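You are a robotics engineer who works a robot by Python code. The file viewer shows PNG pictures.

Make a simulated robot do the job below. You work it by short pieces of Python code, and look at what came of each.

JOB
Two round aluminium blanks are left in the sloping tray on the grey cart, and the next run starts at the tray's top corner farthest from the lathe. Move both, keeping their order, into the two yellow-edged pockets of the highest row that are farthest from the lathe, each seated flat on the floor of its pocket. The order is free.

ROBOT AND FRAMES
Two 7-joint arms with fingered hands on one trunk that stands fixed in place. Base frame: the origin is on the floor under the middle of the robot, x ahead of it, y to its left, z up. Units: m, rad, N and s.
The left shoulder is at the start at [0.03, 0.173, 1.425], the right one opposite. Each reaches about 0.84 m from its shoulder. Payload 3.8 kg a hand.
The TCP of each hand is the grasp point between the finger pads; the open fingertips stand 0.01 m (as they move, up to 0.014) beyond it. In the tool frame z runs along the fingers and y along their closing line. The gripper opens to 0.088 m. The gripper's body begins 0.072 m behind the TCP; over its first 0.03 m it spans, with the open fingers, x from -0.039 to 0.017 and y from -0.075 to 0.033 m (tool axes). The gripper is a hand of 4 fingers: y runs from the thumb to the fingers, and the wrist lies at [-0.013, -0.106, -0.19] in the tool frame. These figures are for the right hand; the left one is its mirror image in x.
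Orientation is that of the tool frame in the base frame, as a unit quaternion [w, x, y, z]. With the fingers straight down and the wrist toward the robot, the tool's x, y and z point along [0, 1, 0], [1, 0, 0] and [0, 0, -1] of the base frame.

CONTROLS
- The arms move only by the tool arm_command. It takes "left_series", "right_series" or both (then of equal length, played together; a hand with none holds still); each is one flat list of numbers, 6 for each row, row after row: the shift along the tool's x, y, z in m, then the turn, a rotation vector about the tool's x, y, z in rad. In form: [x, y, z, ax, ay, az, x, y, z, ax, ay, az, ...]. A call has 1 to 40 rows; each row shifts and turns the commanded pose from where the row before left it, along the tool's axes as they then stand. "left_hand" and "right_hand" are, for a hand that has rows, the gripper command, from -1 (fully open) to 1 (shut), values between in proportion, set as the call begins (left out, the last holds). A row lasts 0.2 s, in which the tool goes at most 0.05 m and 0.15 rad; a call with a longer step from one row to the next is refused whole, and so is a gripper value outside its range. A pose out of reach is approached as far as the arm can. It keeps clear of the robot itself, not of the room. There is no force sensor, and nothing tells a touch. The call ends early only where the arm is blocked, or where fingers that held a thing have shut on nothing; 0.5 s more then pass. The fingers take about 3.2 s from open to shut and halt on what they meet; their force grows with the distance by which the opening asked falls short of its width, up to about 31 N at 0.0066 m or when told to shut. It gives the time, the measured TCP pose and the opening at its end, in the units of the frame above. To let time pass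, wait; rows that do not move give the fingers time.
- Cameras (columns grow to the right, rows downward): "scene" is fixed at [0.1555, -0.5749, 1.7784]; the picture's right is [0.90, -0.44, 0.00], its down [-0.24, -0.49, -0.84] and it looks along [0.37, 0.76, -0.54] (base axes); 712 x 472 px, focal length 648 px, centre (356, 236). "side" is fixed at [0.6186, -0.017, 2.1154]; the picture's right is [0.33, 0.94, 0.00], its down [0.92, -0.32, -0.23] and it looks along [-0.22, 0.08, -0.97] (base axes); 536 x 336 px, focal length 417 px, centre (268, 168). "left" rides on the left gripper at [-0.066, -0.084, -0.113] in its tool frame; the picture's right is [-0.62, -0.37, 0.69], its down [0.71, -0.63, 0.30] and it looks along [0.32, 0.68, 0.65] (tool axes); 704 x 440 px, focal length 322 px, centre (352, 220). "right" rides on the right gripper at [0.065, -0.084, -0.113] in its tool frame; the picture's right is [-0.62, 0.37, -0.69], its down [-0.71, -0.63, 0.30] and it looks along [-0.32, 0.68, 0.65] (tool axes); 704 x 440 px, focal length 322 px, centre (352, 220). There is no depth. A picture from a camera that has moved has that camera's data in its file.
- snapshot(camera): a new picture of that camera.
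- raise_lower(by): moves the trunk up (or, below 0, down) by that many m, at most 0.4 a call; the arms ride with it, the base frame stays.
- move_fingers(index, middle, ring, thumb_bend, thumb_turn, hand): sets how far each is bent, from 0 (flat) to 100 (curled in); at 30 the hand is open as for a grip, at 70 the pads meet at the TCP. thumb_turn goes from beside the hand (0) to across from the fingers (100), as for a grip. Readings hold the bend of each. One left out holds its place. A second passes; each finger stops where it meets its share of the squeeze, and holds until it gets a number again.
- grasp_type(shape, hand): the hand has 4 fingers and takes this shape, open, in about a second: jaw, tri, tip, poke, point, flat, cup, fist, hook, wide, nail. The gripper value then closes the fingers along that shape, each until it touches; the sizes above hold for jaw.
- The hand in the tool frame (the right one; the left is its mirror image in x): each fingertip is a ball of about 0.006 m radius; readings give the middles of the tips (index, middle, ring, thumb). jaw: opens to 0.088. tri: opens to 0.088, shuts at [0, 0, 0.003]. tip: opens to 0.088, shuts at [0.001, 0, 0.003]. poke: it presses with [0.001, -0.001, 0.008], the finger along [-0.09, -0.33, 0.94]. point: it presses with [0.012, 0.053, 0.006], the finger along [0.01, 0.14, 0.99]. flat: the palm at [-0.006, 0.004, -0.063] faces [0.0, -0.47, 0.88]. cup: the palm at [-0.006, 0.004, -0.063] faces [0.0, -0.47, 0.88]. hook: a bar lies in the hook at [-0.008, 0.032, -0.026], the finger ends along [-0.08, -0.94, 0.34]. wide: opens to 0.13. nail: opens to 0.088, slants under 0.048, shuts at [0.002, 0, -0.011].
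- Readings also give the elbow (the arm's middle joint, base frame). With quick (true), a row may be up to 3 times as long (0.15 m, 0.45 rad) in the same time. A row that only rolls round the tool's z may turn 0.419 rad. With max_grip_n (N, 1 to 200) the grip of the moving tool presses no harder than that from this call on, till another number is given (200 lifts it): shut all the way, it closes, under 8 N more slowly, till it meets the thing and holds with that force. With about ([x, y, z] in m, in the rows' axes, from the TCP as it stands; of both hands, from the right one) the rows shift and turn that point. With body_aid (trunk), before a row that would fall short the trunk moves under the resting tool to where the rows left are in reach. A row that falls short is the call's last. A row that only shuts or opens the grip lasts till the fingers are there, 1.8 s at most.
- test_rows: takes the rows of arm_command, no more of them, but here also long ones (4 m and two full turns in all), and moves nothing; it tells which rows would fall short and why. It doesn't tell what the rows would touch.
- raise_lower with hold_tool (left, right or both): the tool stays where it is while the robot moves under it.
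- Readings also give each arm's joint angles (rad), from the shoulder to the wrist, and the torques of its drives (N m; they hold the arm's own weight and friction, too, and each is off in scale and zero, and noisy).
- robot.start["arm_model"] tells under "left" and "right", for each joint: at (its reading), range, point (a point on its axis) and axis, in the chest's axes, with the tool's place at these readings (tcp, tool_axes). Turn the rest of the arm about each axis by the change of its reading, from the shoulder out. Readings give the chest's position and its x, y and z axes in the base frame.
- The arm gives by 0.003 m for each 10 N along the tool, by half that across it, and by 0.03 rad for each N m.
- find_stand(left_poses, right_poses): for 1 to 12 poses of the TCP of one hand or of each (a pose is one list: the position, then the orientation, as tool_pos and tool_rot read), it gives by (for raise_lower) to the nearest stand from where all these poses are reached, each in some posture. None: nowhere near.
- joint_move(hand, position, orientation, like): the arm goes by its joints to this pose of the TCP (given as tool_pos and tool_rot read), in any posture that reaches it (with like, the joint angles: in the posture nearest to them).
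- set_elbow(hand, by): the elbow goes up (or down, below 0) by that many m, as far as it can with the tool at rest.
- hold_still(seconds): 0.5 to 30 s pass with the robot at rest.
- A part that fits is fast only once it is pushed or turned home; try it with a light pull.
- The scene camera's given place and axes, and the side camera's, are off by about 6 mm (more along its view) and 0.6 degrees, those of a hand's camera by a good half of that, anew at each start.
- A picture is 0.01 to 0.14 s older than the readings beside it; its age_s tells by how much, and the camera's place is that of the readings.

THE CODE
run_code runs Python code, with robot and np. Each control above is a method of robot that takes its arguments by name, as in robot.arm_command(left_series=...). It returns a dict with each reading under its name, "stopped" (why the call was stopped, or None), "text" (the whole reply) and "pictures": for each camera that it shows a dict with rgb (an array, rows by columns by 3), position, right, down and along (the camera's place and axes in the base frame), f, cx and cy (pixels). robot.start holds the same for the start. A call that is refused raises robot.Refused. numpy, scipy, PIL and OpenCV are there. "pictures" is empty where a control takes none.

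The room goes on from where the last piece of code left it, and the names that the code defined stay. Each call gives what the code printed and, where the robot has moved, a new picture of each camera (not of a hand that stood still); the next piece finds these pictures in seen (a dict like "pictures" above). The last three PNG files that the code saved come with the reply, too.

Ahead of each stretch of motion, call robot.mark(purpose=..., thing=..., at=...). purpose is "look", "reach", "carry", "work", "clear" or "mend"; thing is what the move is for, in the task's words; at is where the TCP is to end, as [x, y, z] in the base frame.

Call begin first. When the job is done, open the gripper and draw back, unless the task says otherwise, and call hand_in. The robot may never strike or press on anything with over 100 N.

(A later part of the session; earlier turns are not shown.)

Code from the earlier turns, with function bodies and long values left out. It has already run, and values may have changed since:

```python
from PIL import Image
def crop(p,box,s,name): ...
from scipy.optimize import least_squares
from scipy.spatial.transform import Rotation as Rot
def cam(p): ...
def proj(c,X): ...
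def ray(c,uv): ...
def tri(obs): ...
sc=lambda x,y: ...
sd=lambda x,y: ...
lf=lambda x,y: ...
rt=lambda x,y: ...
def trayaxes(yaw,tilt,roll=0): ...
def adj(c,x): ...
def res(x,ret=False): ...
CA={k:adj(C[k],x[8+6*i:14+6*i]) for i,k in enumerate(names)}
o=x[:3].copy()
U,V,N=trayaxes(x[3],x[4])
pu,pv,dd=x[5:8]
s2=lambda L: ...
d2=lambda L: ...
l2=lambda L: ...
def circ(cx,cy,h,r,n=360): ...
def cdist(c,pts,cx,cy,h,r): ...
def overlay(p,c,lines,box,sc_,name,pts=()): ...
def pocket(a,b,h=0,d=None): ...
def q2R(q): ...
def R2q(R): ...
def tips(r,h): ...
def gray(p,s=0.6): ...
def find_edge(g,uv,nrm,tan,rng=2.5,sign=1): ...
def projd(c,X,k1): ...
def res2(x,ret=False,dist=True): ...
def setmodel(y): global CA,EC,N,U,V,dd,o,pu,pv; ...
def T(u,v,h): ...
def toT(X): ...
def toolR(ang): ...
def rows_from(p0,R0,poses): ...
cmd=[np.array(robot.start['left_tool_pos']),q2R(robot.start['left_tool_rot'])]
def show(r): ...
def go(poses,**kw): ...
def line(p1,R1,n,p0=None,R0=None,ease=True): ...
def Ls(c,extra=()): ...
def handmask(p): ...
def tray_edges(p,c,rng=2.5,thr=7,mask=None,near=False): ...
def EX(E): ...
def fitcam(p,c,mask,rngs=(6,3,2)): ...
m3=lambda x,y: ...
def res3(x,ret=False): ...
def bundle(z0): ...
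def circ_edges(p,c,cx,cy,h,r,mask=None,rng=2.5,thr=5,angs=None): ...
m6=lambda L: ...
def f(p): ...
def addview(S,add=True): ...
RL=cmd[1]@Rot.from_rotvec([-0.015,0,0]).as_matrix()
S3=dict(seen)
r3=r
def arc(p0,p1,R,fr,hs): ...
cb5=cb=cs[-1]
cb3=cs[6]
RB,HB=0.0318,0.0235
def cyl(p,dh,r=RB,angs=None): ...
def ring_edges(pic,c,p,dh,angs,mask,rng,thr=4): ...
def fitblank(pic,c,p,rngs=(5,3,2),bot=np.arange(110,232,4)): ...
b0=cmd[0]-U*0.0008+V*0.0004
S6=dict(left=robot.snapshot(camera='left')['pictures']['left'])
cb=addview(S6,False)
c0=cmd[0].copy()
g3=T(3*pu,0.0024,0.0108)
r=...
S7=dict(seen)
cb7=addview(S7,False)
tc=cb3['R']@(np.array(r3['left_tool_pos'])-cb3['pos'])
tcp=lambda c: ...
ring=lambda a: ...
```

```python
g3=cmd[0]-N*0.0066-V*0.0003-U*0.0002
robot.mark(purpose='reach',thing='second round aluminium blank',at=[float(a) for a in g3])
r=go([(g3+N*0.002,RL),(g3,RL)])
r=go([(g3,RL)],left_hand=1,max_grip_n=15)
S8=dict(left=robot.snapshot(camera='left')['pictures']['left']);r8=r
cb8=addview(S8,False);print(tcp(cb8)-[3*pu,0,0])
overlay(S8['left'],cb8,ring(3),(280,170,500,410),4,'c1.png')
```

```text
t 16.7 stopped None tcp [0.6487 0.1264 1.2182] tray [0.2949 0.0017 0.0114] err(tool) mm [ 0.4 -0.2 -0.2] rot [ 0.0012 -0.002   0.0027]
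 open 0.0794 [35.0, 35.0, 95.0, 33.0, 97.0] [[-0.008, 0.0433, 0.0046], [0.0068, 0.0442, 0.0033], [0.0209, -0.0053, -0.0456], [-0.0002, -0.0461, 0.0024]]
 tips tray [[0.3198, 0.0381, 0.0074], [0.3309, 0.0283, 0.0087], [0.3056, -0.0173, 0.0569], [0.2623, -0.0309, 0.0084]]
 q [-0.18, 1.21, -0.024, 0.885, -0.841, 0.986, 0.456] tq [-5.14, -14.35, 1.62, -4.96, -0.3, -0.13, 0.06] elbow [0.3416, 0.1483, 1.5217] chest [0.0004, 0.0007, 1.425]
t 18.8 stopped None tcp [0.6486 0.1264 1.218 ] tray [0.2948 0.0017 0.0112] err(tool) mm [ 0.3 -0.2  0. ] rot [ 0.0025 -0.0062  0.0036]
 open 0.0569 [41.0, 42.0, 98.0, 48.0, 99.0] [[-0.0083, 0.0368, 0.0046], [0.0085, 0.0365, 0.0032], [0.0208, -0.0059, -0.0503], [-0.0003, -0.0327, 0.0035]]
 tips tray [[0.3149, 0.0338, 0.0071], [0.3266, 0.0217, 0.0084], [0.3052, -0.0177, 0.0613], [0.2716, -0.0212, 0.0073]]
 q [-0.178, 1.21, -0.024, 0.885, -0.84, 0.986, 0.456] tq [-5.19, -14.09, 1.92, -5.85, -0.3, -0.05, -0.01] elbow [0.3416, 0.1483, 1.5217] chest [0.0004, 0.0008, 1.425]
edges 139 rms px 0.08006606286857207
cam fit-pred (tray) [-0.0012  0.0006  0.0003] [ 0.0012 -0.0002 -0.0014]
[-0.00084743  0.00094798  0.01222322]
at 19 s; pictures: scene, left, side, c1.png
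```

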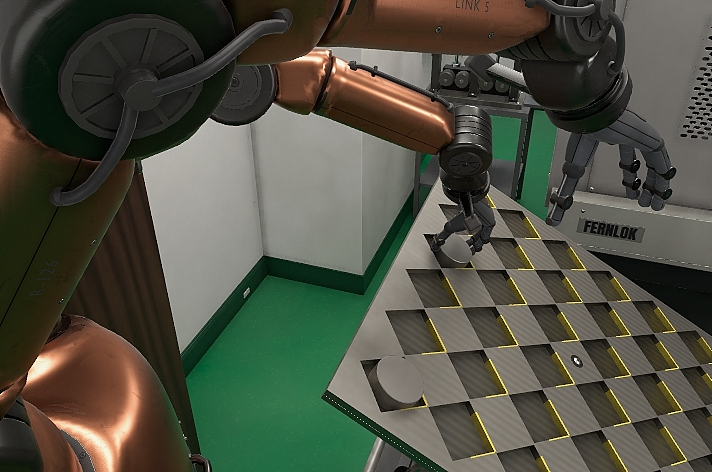

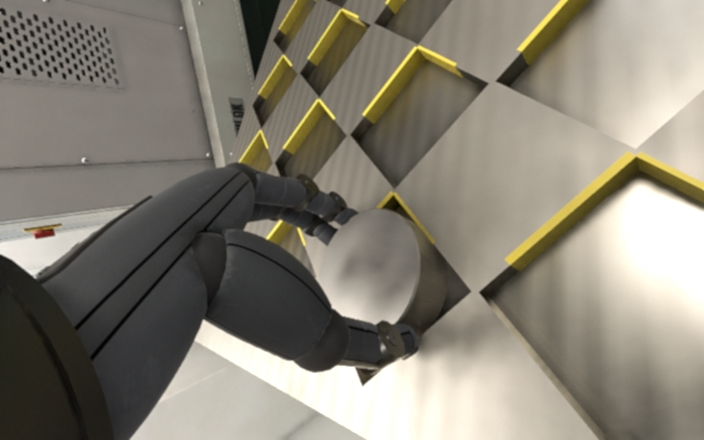

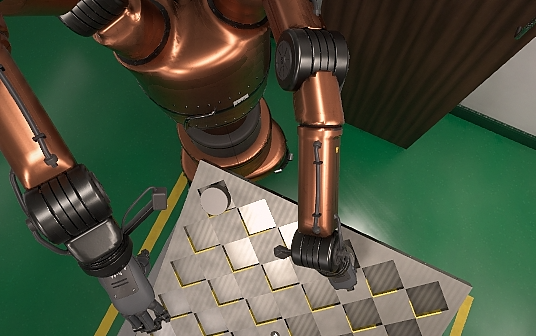

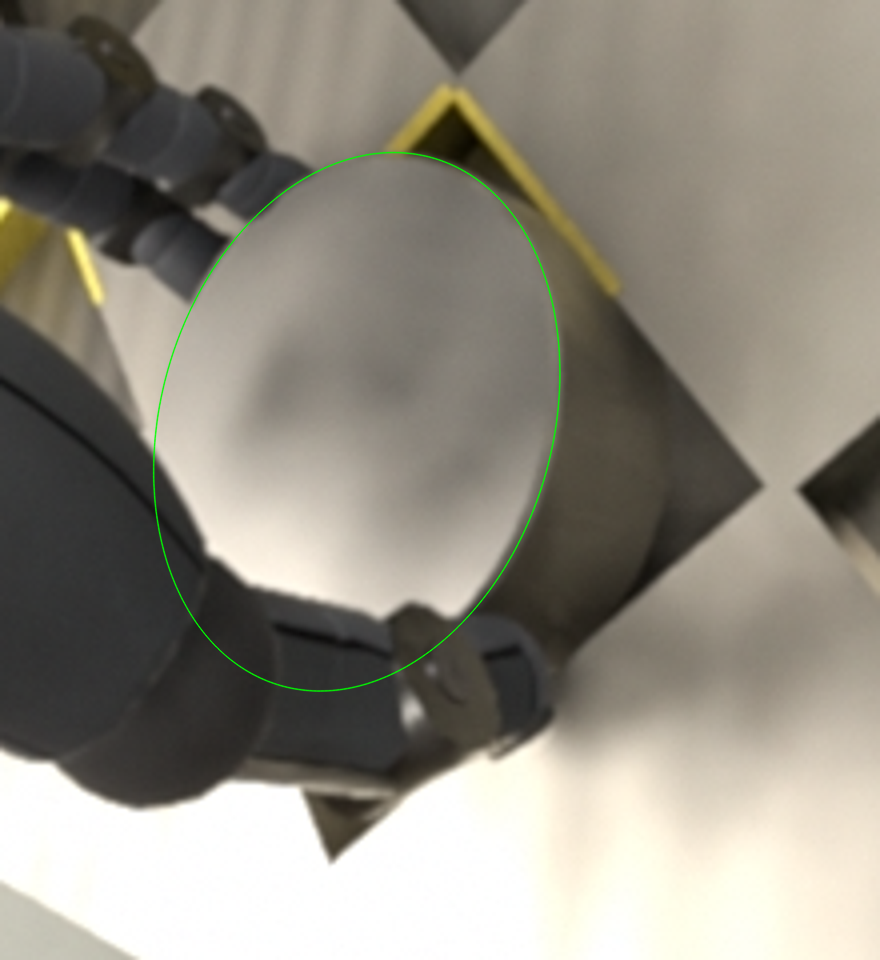

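```python
robot.mark(purpose='carry',thing='second round aluminium blank',at=[float(a) for a in g3-U*2*pu])
a0=g3-V*0.0015;a1=g3-U*(2*pu+0.0008)-V*0.0025
r=go([(g3+N*0.003-V*0.0004,RL),(g3+N*0.009-V*0.0012,RL)]+arc(a0,a1,RL,[0,0.02,0.1,0.23,0.39,0.55,0.71,0.85,0.95,0.99,1],[.017,.025,.029,.03,.03,.03,.03,.028,.025,.02,.016]))
S9=dict(left=robot.snapshot(camera='left')['pictures']['left']);r9=r
BL=[(0,.003,0,.016),(pu,.001,0,.03)]
cb9=addview(S9,False);print(tcp(cb9)-tcp(cb8)+[2*pu,0.0029,-0.0102])
pb=fitblank(S9['left'],cb9,[pu,.0,.006,0,0]);print(pb[0]-pu)
overlay(S9['left'],cb9,[(cyl(pb,HB),(0,255,0)),(cyl(pb,0),(0,0,255)),(pocket(1,0),(255,0,0))],(290,170,510,410),5,'c1.png')
overlay(S9['left'],cb8,ring(3)+[(circ(3*pu,.0029,-.0102,.0318),(0,0,255))],(290,170,510,410),4,'c2.png')
```

```text
t 20.3 stopped stopped in row 6 (left hand): the held thing left the tool; the commanded pose is now the measured one tcp [0.6377 0.0965 1.2446] tray [0.266  0.0006 0.041 ] err(tool) mm [118.6 120.1 -11.9] rot [-0.0002 -0.0034  0.0027]
 open 0.0242 [59.0, 59.0, 97.0, 63.0, 100.0] [[-0.0073, 0.017, 0.0024], [0.0083, 0.0192, 0.0031], [0.0195, -0.0056, -0.0488], [-0.0004, -0.011, 0.0013]]
 tips tray [[0.2728, 0.0179, 0.0389], [0.2854, 0.0084, 0.0382], [0.2755, -0.0177, 0.0897], [0.258, -0.0069, 0.0395]]
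 q [-0.23, 1.166, 0.012, 0.927, -0.869, 1.044, 0.511] tq [-4.89, -13.88, 1.86, -5.61, -0.22, -0.02, -0.04] elbow [0.3335, 0.138, 1.54] chest [-0.0, 0.0005, 1.4248]
edges 203 rms px 0.08649092491482327
cam fit-pred (tray) [-0.0004 -0.0002  0.0008] [-0.0007  0.0017 -0.0019]
[0.16723216 0.00191186 0.01955514]
blank bottom centre [0.0983 0.     0.006 ] tilt about U,V deg [0. 0.] [0, 0] 0.0
0.0
at 20 s; pictures: scene, left, side, c1.png, c2.png
```

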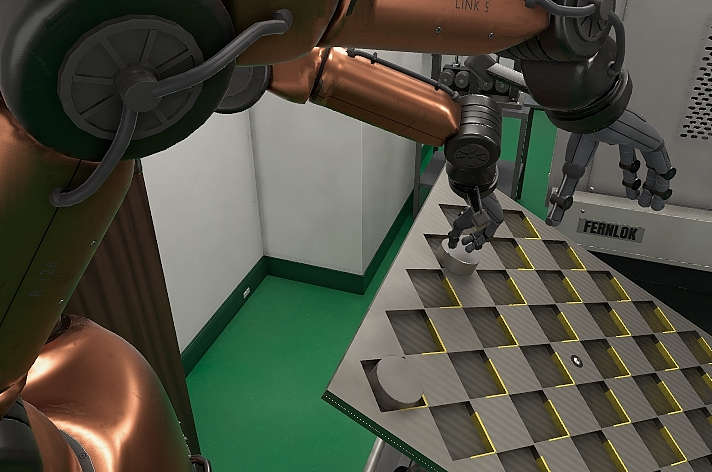

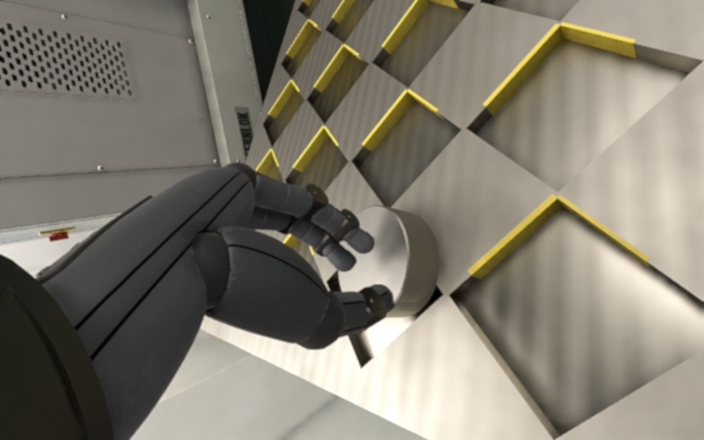

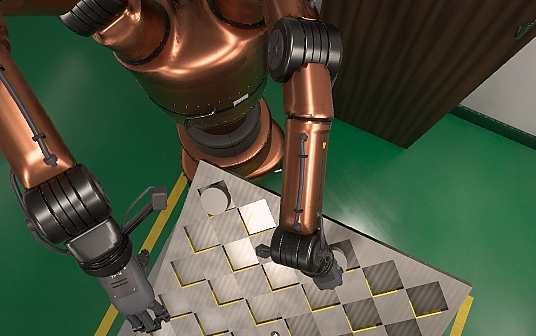

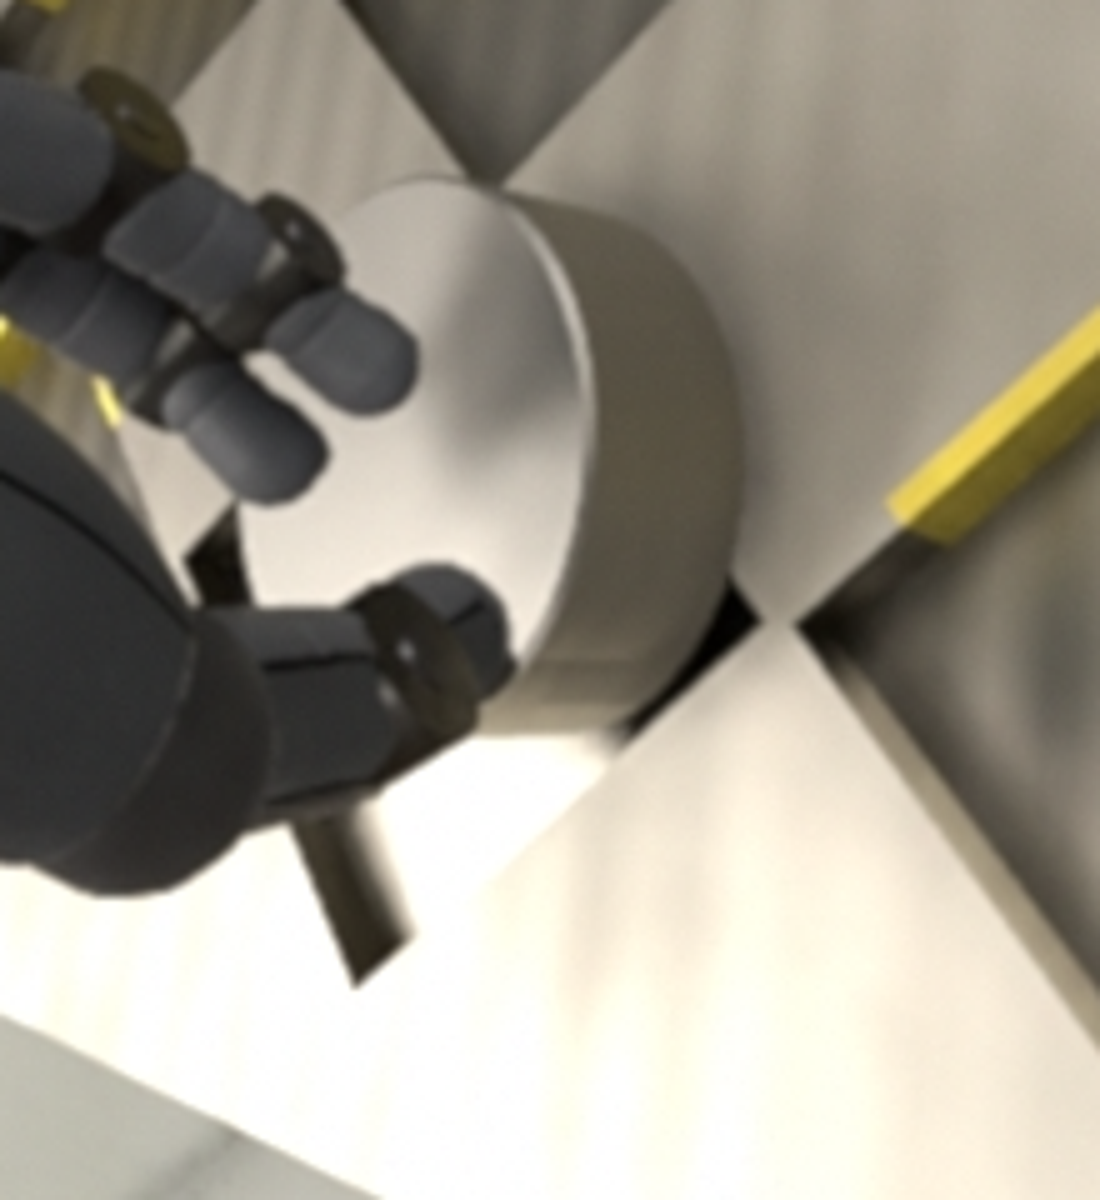

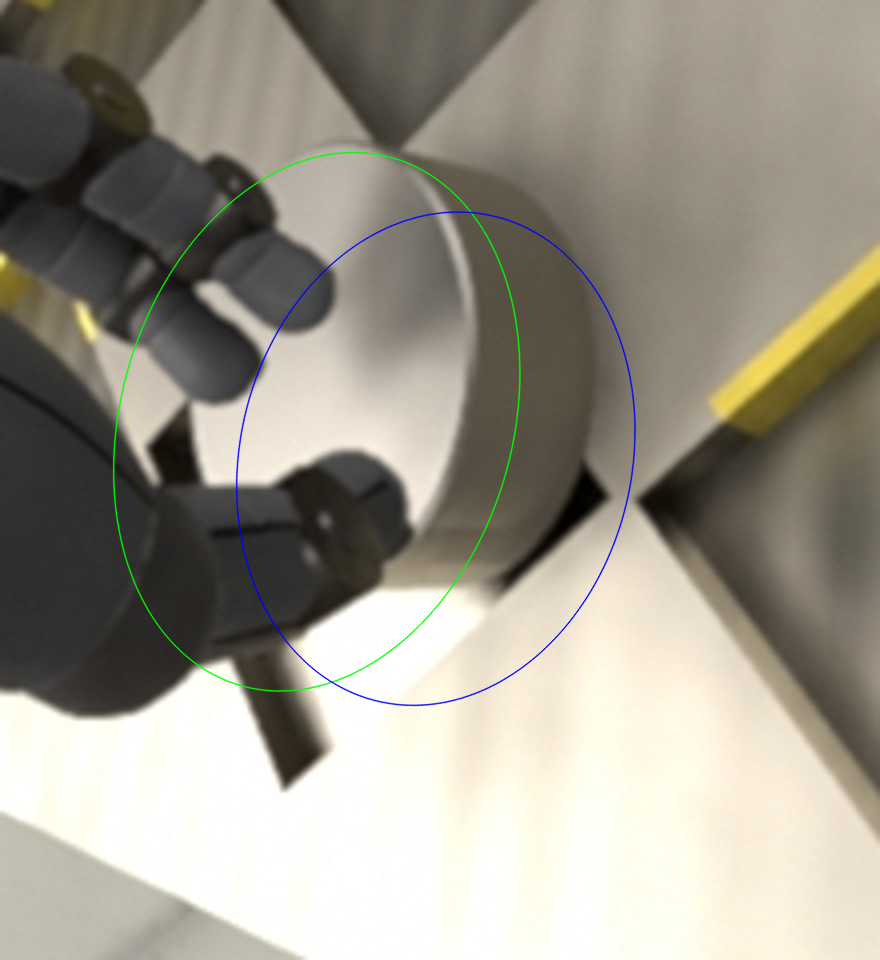

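```python
S10={}
for k in('left','scene','side','right'):
    r=robot.snapshot(camera=k);S10[k]=r['pictures'][k]
print(r['text'])
cmd=[np.array(r9['left_tool_pos']),q2R(r9['left_tool_rot'])]
crop(S10['left'],(290,170,490,380),6,'c1.png')
crop(S10['scene'],(410,205,510,295),12,'c2.png')
crop(S10['side'],(305,230,375,300),14,'c3.png')
```

```text
taken
at 21 s; pictures: c1.png, c2.png, c3.png
```

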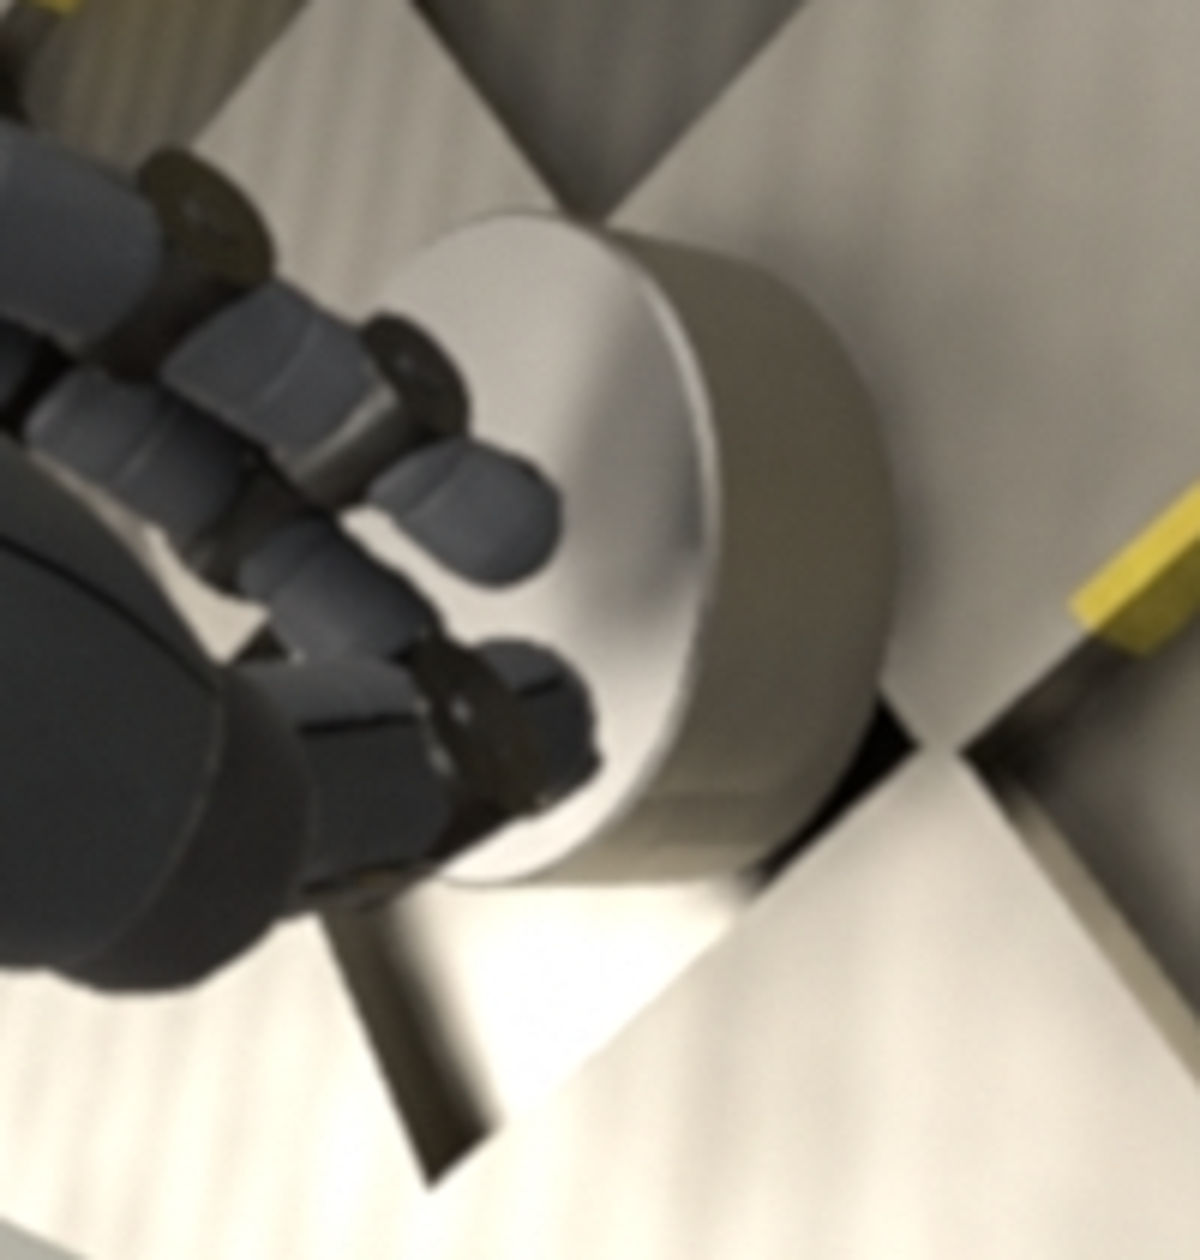

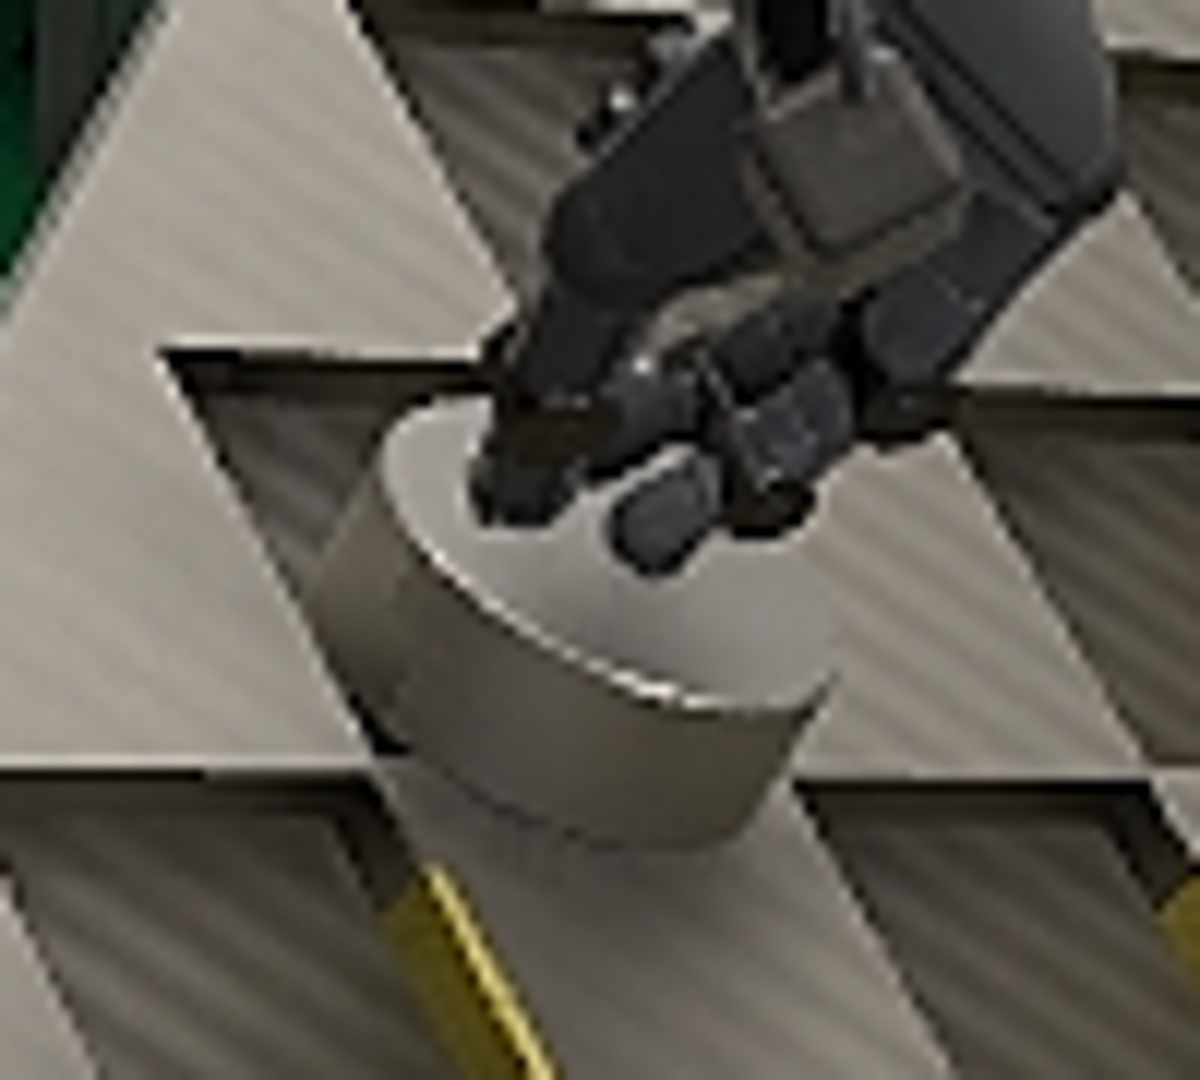

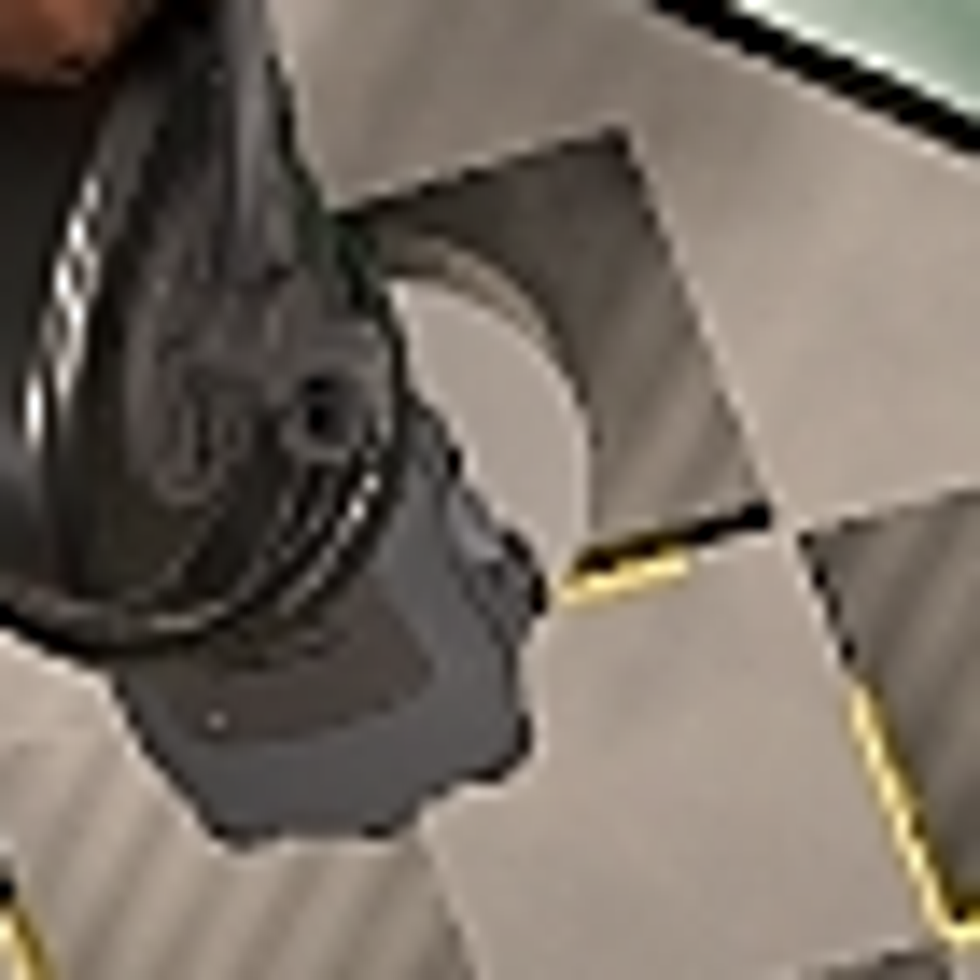

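```python
BL=[(0,.003,0,.016),(3*pu-0.012,.015,0,.03)]
cb10=addview(S10,False)
cv=lambda L,x0,y0,s:np.array([(x0+a/s,y0+b/s) for a,b in L])
obs=[(cb10,HB,cv([(440,235),(520,208),(600,230),(670,305),(712,430),(718,540),(690,700),(630,815),(560,870),(480,883),(435,872)],290,170,6)),
(cb10,HB,cv([(238,520),(243,580)],290,170,5)),
(cb10,0,cv([(760,268),(830,335),(885,450),(898,560),(880,685),(840,775),(770,862)],290,170,6)),
(CA['scene'],HB,cv([(440,400),(385,445),(400,520),(480,610),(600,680),(720,712),(800,705),(835,670)],410,205,12)),
(CA['scene'],0,cv([(410,750),(500,808),(600,842),(690,850),(735,835)],410,205,12)),
(CA['side'],HB,cv([(400,278),(470,300),(540,355),(582,440),(588,510),(565,580)],305,230,14))]
def ringres(c,p,dh,pts):
    A=proj(c,cyl(p,dh,RB,np.arange(0,360.1,1)));out=[]
    for uv in pts:
        i=np.argmin(((A[:-1]-uv)**2).sum(1));t=A[i+1]-A[i];t/=np.linalg.norm(t);d=uv-A[i];out.append(t[0]*d[1]-t[1]*d[0])
    return out
s=least_squares(lambda p:np.concatenate([ringres(c,p,dh,pts) for c,dh,pts in obs]),[3*pu-.012,.015,-.003,.15,-.15],x_scale=[.001]*3+[.03]*2);pt=s.x
print(pt-[3*pu,0,0,0,0],np.degrees(pt[3:]),np.round(s.fun,1))
ax=Rot.from_rotvec(U*pt[3]+V*pt[4]).apply(N);print('axis tray',ax@U,ax@V,ax@N,'world',ax,'bottom h range',toT(cyl(pt,0))[:,2].min(),toT(cyl(pt,0))[:,2].max())
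L=[(cyl(pt,HB),(0,255,0)),(cyl(pt,0),(0,0,255)),(pocket(3,0),(255,0,0))]
overlay(S10['left'],cb10,L,(290,170,490,380),5,'c1.png')
a=np.hstack([np.array(Image.fromarray(S['left']['rgb']).crop((290,170,450,390)).resize((800,1100),Image.BICUBIC)) for S in(S3,S8)])
Image.fromarray((255*(a/255.)**0.6).astype(np.uint8)).save('c2.png')
```

```text
edges 193 rms px 0.08781787177212728
cam fit-pred (tray) [-0.0002 -0.0001  0.0009] [-0.0006  0.0016 -0.002 ]
[-0.01277244  0.01621448 -0.00273566 -0.15680147 -0.126093  ] [-8.98406266 -7.22459695] [ 0.4 -0.3 -0.6 -0.4  0.2  0.5 -0.1 -0.9 -0.4  1.   1.4  0.4 -0.6 -0.2
  0.9  0.9  0.8  0.4  0.  -1.8  0.2  0.  -0.3 -0.5 -0.3 -0.1  0.   0.4
  0.5  0.4  0.6  0.4  0.2 -0.2  0.2  0.6  0.8  0.6  0.5]
axis tray 0.12524388789384897 -0.15574556544417079 0.9798251310257909 world [ 0.32750573 -0.15122165  0.93266929] bottom h range -0.009090477958049 0.0036191563354140885
at 21 s; pictures: c1.png, c2.png
```

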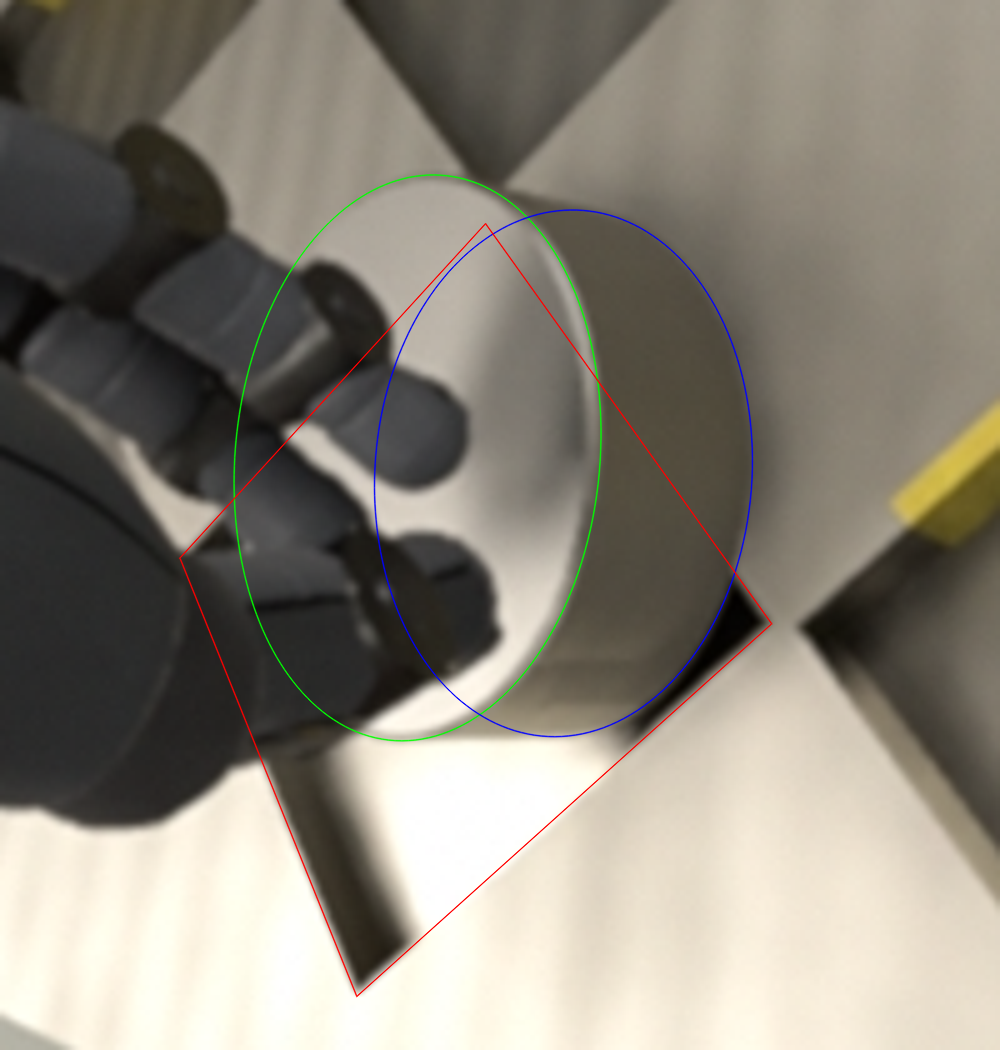

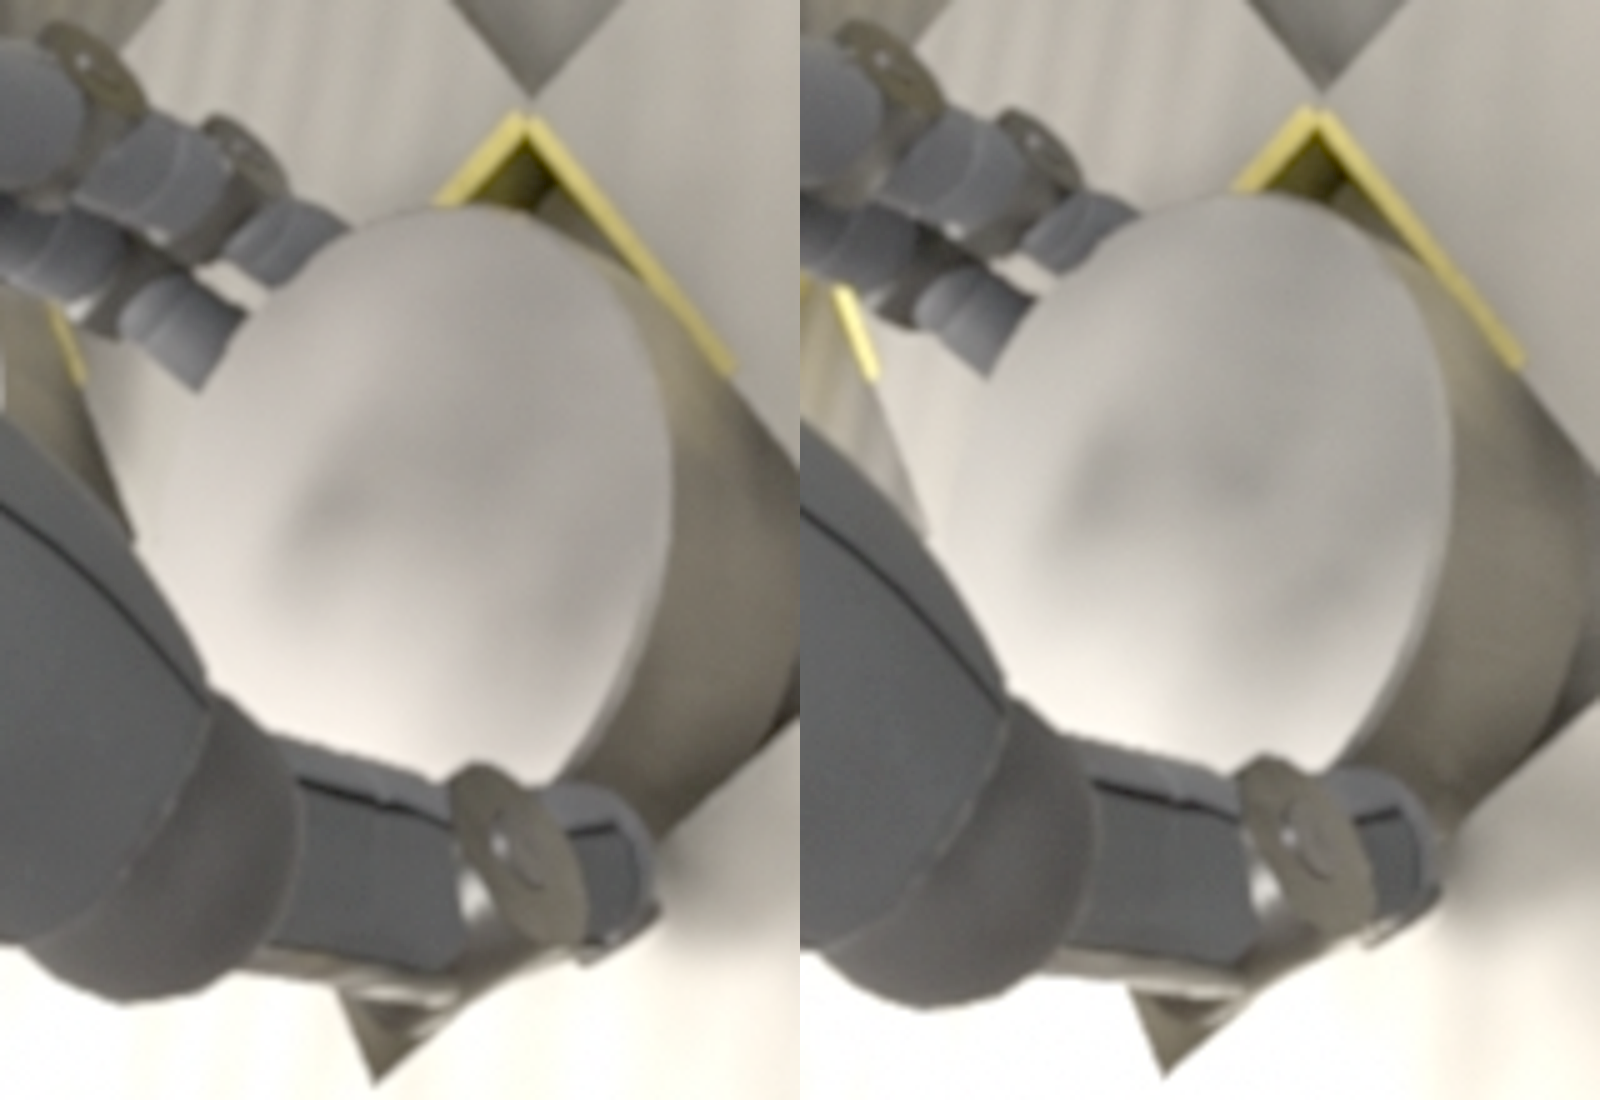

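```python
def onplane(c,uv,h):
    d=ray(c,uv);t=((o+h*N-c['pos'])@N)/(d@N);return toT(c['pos']+t*d)
for nm,c,cen,pts,hs in(('first',cb3,(2*pu-.0003,.0023),cv([(312,260),(228,355),(585,865)],290,170,5),(.009,.0098,.010)),('second',cb8,(3*pu,.0029),cv([(302,247),(217,343),(570,855)],290,170,5),(.008,.009,.0085))):
    for uv,h in zip(pts,hs):
        q=onplane(c,uv,h)[:2]-cen;xx=(q[0]-q[1])/2**.5;yy=(q[0]+q[1])/2**.5
        print(nm,np.round([xx*1e3,yy*1e3,np.hypot(xx,yy)*1e3,np.degrees(np.arctan2(xx,yy))],1))
# fingertips in the tool frame from the hand camera (at the height the readings give)
R3=q2R(r3['left_tool_rot']);ct=dict(pos=R3.T@(cb3['pos']-np.array(r3['left_tool_pos'])),R=cb3['R']@R3,f=cb3['f'],c=cb3['c']);print(ct['pos'])
for uvs,ft in(([(347,212),(330,229.3),(418.8,367.5)],[[-0.008,0.0433,0.0046],[0.0068,0.0442,0.0033],[-0.0002,-0.0461,0.0024]]),([(346,211.6),(329.4,229.4),(418.4,365.6)],[[-0.0068,0.044,0.003],[0.0069,0.0457,0.0024],[0.0004,-0.0459,0.0016]]),([m3(246,617),m3(199,667),m3(486,1138)],[[-0.0076,0.0483,0.002],[0.0071,0.0506,0.0027],[0.0002,-0.0501,0.0013]])):
    for uv,t_ in zip(uvs,ft):
        d=ray(ct,uv);X=ct['pos']+d*((np.array(t_)-ct['pos'])@d);print(np.round((X-t_)*1e3,1),end=' ')
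    print()
```

```text
first [-5.9 34.6 35.1 -9.7]
first [ 8.8 33.9 35.  14.5]
first [  -0.5  -36.9   36.9 -179.3]
second [-5.5 35.9 36.3 -8.7]
second [ 9.4 35.  36.3 15. ]
second [  0.7 -36.6  36.6 178.9]
[-0.06407406 -0.08538548 -0.11194112]
[ 1.1 -0.1 -0.5] [ 1.  -0.5 -0. ] [-0.4 -0.3  0.3] 
[-0.  -0.5  0.6] [ 1.3 -1.6  0.9] [-1.4  0.   0.8] 
[ 0.4 -0.4  0.3] [ 0.6 -0.6  0.3] [-0.2 -0.6  0.3]
at 21 s; pictures: none, as the robot has not moved
```

```python
def go(poses,**kw):
    r=robot.arm_command(left_series=rows_from(cmd[0],cmd[1],poses),**kw)
    if r['stopped']: cmd[0],cmd[1]=np.array(r['left_tool_pos']),q2R(r['left_tool_rot'])
    else: cmd[0],cmd[1]=poses[-1][0].copy(),poses[-1][1].copy()
    show(r);return r
Rt=Rot.from_rotvec(U*pt[3]+V*pt[4]).as_matrix();RG=toolR(np.pi/4);RL=RG@Rot.from_rotvec([-0.012,0,0]).as_matrix();RT=Rt@RL
topc=T(*pt[:3])+ax*HB
g4=topc-ax*0.0045-RT[:,0]*0.0012-RT[:,1]*0.0003
ps=line(g4+ax*0.021,RT,10)
print(toT(topc),toT(g4),robot.test_rows(left_series=rows_from(cmd[0],cmd[1],ps+[(g4,RT)]))['text'])
robot.mark(purpose='mend',thing='second round aluminium blank, slipped onto the pocket rim',at=[float(a) for a in g4])
r=go(ps,left_hand=-0.8)
```

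```text
[0.28513632 0.01255446 0.02029023] [0.2835263  0.01387404 0.01610945] every row is in reach
left fingertips at the last pose, as now bent (base frame): [[0.656, 0.103, 1.209], [0.657, 0.117, 1.212], [0.659, 0.122, 1.265], [0.642, 0.109, 1.216]]
t 23.5 stopped None tcp [0.6566 0.1062 1.2352] tray [0.2862 0.0108 0.0359] err(tool) mm [0.  0.2 0.8] rot [-0.0025  0.0029  0.0042]
 open 0.0801 [34.0, 34.0, 95.0, 33.0, 97.0] [[-0.0069, 0.0444, 0.0042], [0.0075, 0.0443, 0.0033], [0.0214, -0.0058, -0.0468], [0.0004, -0.046, 0.0032]]
 tips tray [[0.3124, 0.0476, 0.0348], [0.3224, 0.0375, 0.0328], [0.3024, -0.0157, 0.0774], [0.2536, -0.0214, 0.031]]
 q [-0.12, 1.169, 0.087, 0.873, -0.777, 0.96, 0.471] tq [-5.14, -14.38, 2.72, -5.18, -0.11, -0.21, -0.02] elbow [0.3375, 0.1674, 1.528] chest [0.0004, 0.0009, 1.4248]
at 23 s; pictures: scene, left, side
```

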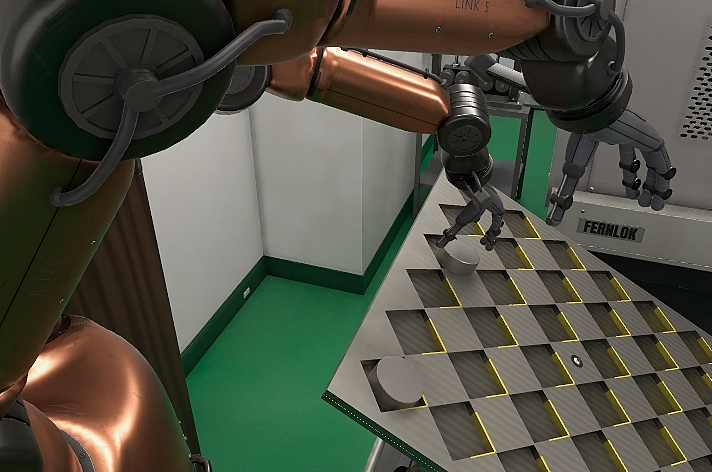

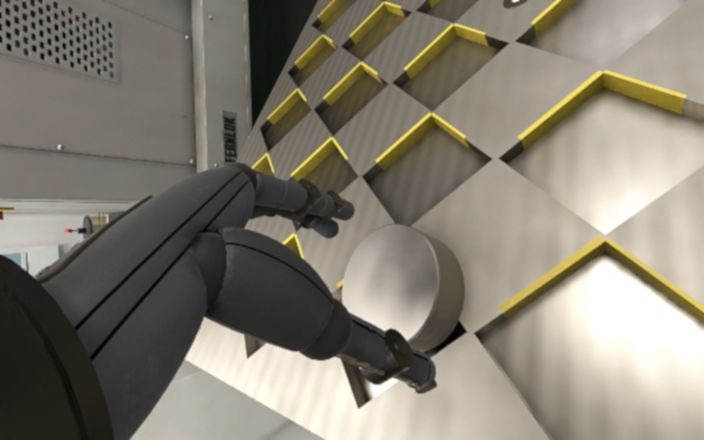

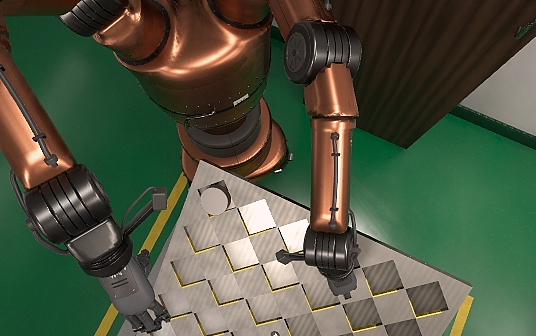

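```python
S11=dict(seen)
cb11=addview(S11,False)
def intool(c,X): return ct['pos']+((np.array(X)-c['pos'])@c['R'].T)@ct['R']
print('top centre in tool',intool(cb11,topc),'axis',intool(cb11,topc+ax)-intool(cb11,topc))
print('first grasp',intool(cb3,T(2*pu-.0003,.0023,.0133)),'second',intool(cb8,T(3*pu,.0029,.0133)))
L=[(cyl(pt,HB),(0,255,0)),(cyl(pt,0),(0,0,255)),(pocket(3,0),(255,0,0))]
overlay(S11['left'],cb11,L,(310,200,500,410),6,'c1.png')
overlay(S11['scene'],CA['scene'],L,(415,215,500,290),12,'c2.png')
```

```text
edges 196 rms px 0.0818729096559992
cam fit-pred (tray) [ 0.0013 -0.0003  0.0003] [ 0.0013  0.0004 -0.0004]
top centre in tool [0.00148107 0.0008168  0.01661174] axis [ 9.93400682e-04  1.56828531e-02 -9.99884778e-01]
first grasp [-0.00069053  0.00053748 -0.00017174] second [-0.00075254  0.0019914  -0.00101876]
at 23 s; pictures: c1.png, c2.png
```

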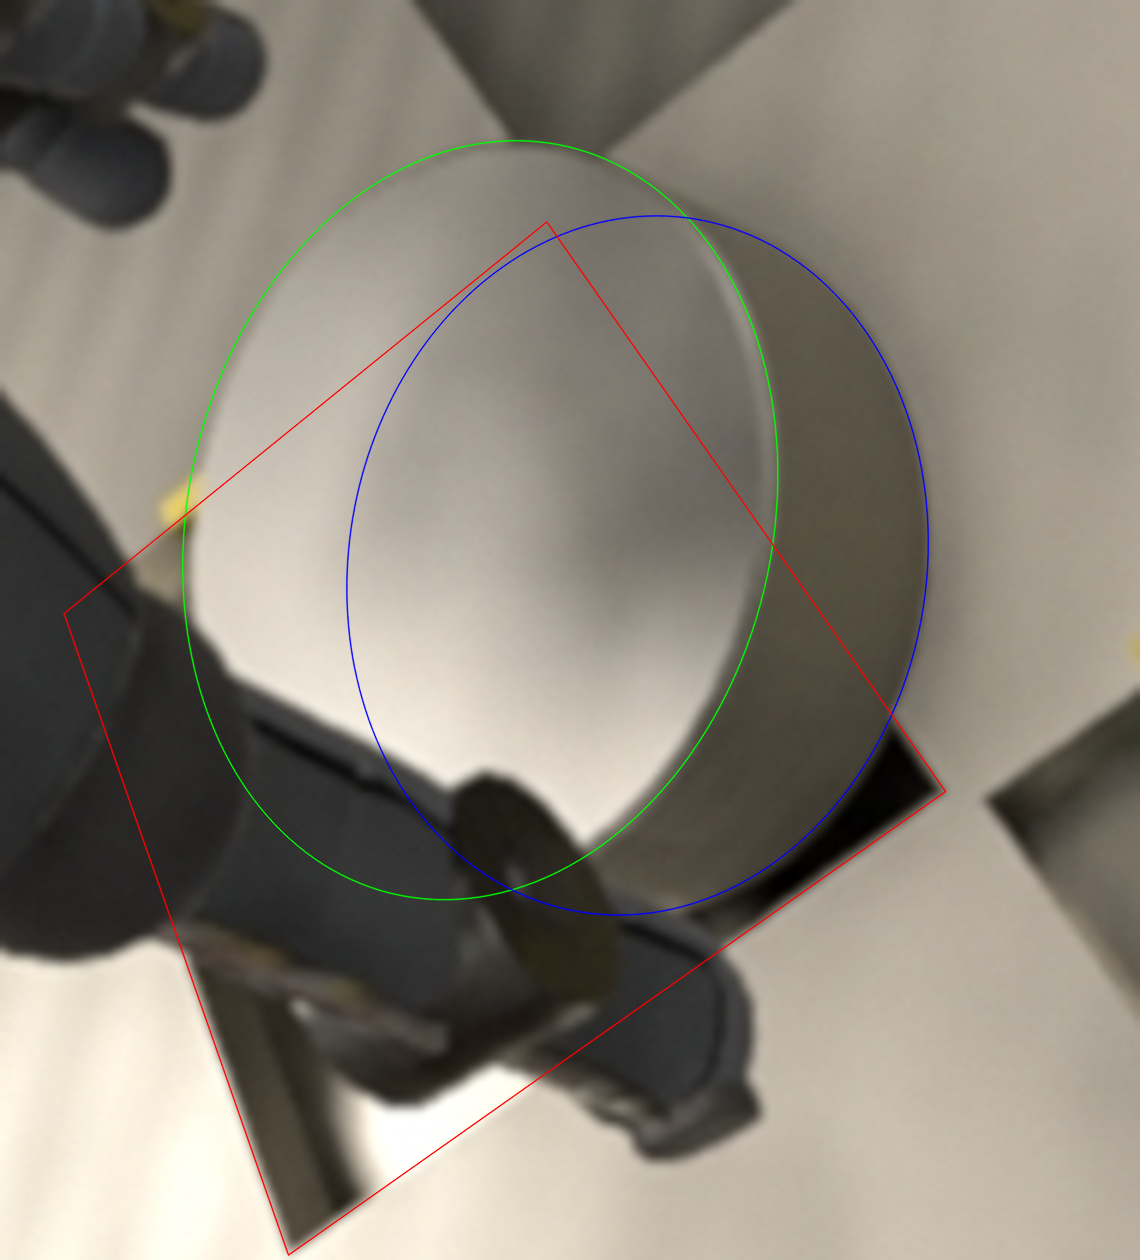

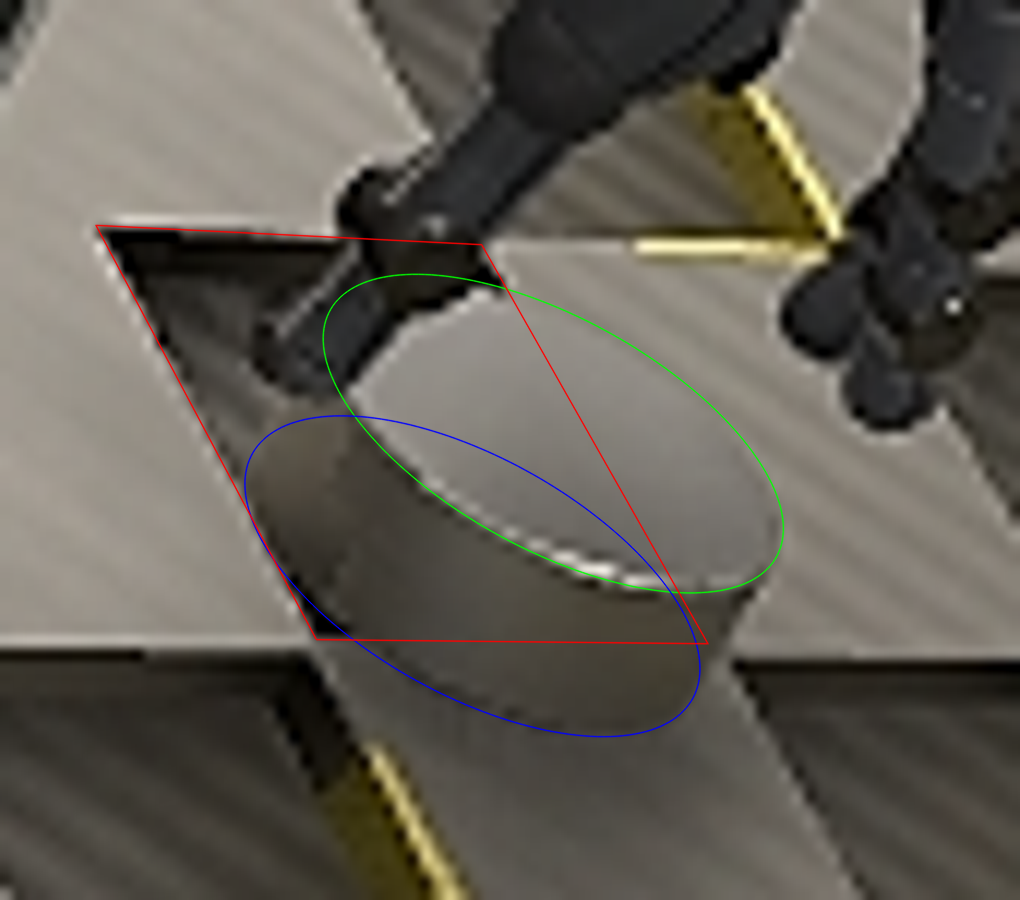

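```python
g4=cmd[0]-ax*0.0212+RT[:,0]*0.0004+RT[:,1]*0.0004
robot.mark(purpose='mend',thing='second round aluminium blank, slipped onto the pocket rim',at=[float(a) for a in g4])
r=go([(g4+ax*h,RT) for h in(.015,.007,.002,0)])
r=go([(g4,RT)],left_hand=-0.22,max_grip_n=12)
S12=dict(left=robot.snapshot(camera='left')['pictures']['left']);r12=r
cb12=addview(S12,False);print(intool(cb12,topc))
overlay(S12['left'],cb12,L,(290,170,490,400),5,'c1.png',[(t,.0055,(255,0,0)) for t in tips(r,'left')[[0,1,3]]])
```

```text
t 24.5 stopped None tcp [0.6495 0.1076 1.2144] tray [0.2822 0.0157 0.0148] err(tool) mm [-2.3 -0.1  1.5] rot [-0.0025  0.0029  0.0042]
 open 0.0801 [34.0, 34.0, 95.0, 33.0, 97.0] [[-0.0069, 0.0444, 0.0042], [0.0075, 0.0443, 0.0033], [0.0214, -0.0058, -0.0468], [0.0004, -0.046, 0.0032]]
 tips tray [[0.3083, 0.0525, 0.0137], [0.3184, 0.0423, 0.0117], [0.2983, -0.0108, 0.0563], [0.2496, -0.0166, 0.0099]]
 q [-0.113, 1.164, 0.066, 0.948, -0.791, 0.895, 0.513] tq [-5.18, -14.38, 2.3, -4.92, -0.25, -0.21, 0.05] elbow [0.3401, 0.1724, 1.529] chest [0.0004, 0.0008, 1.4248]
t 25.8 stopped None tcp [0.6497 0.1077 1.2142] tray [0.2824 0.0158 0.0147] err(tool) mm [-2.2  0.1  1.7] rot [-0.0025  0.0029  0.0042]
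 open 0.0638 [42.0, 43.0, 99.0, 41.0, 99.0] [[-0.0068, 0.0362, 0.0034], [0.0067, 0.036, 0.0041], [0.0206, -0.0054, -0.0512], [-0.0005, -0.0353, 0.0032]]
 tips tray [[0.3029, 0.0466, 0.014], [0.3121, 0.0373, 0.0107], [0.2987, -0.0106, 0.0606], [0.2567, -0.0082, 0.0103]]
 q [-0.113, 1.164, 0.066, 0.948, -0.791, 0.895, 0.511] tq [-5.25, -14.12, 2.62, -5.4, -0.21, -0.15, 0.0] elbow [0.3401, 0.1724, 1.529] chest [0.0006, 0.0008, 1.4248]
edges 185 rms px 0.09482576132908471
cam fit-pred (tray) [-0.0002 -0.      0.0004] [-0.0006  0.0013 -0.0003]
[ 0.00168325  0.00103673 -0.00421861]
at 26 s; pictures: scene, left, side, c1.png
```

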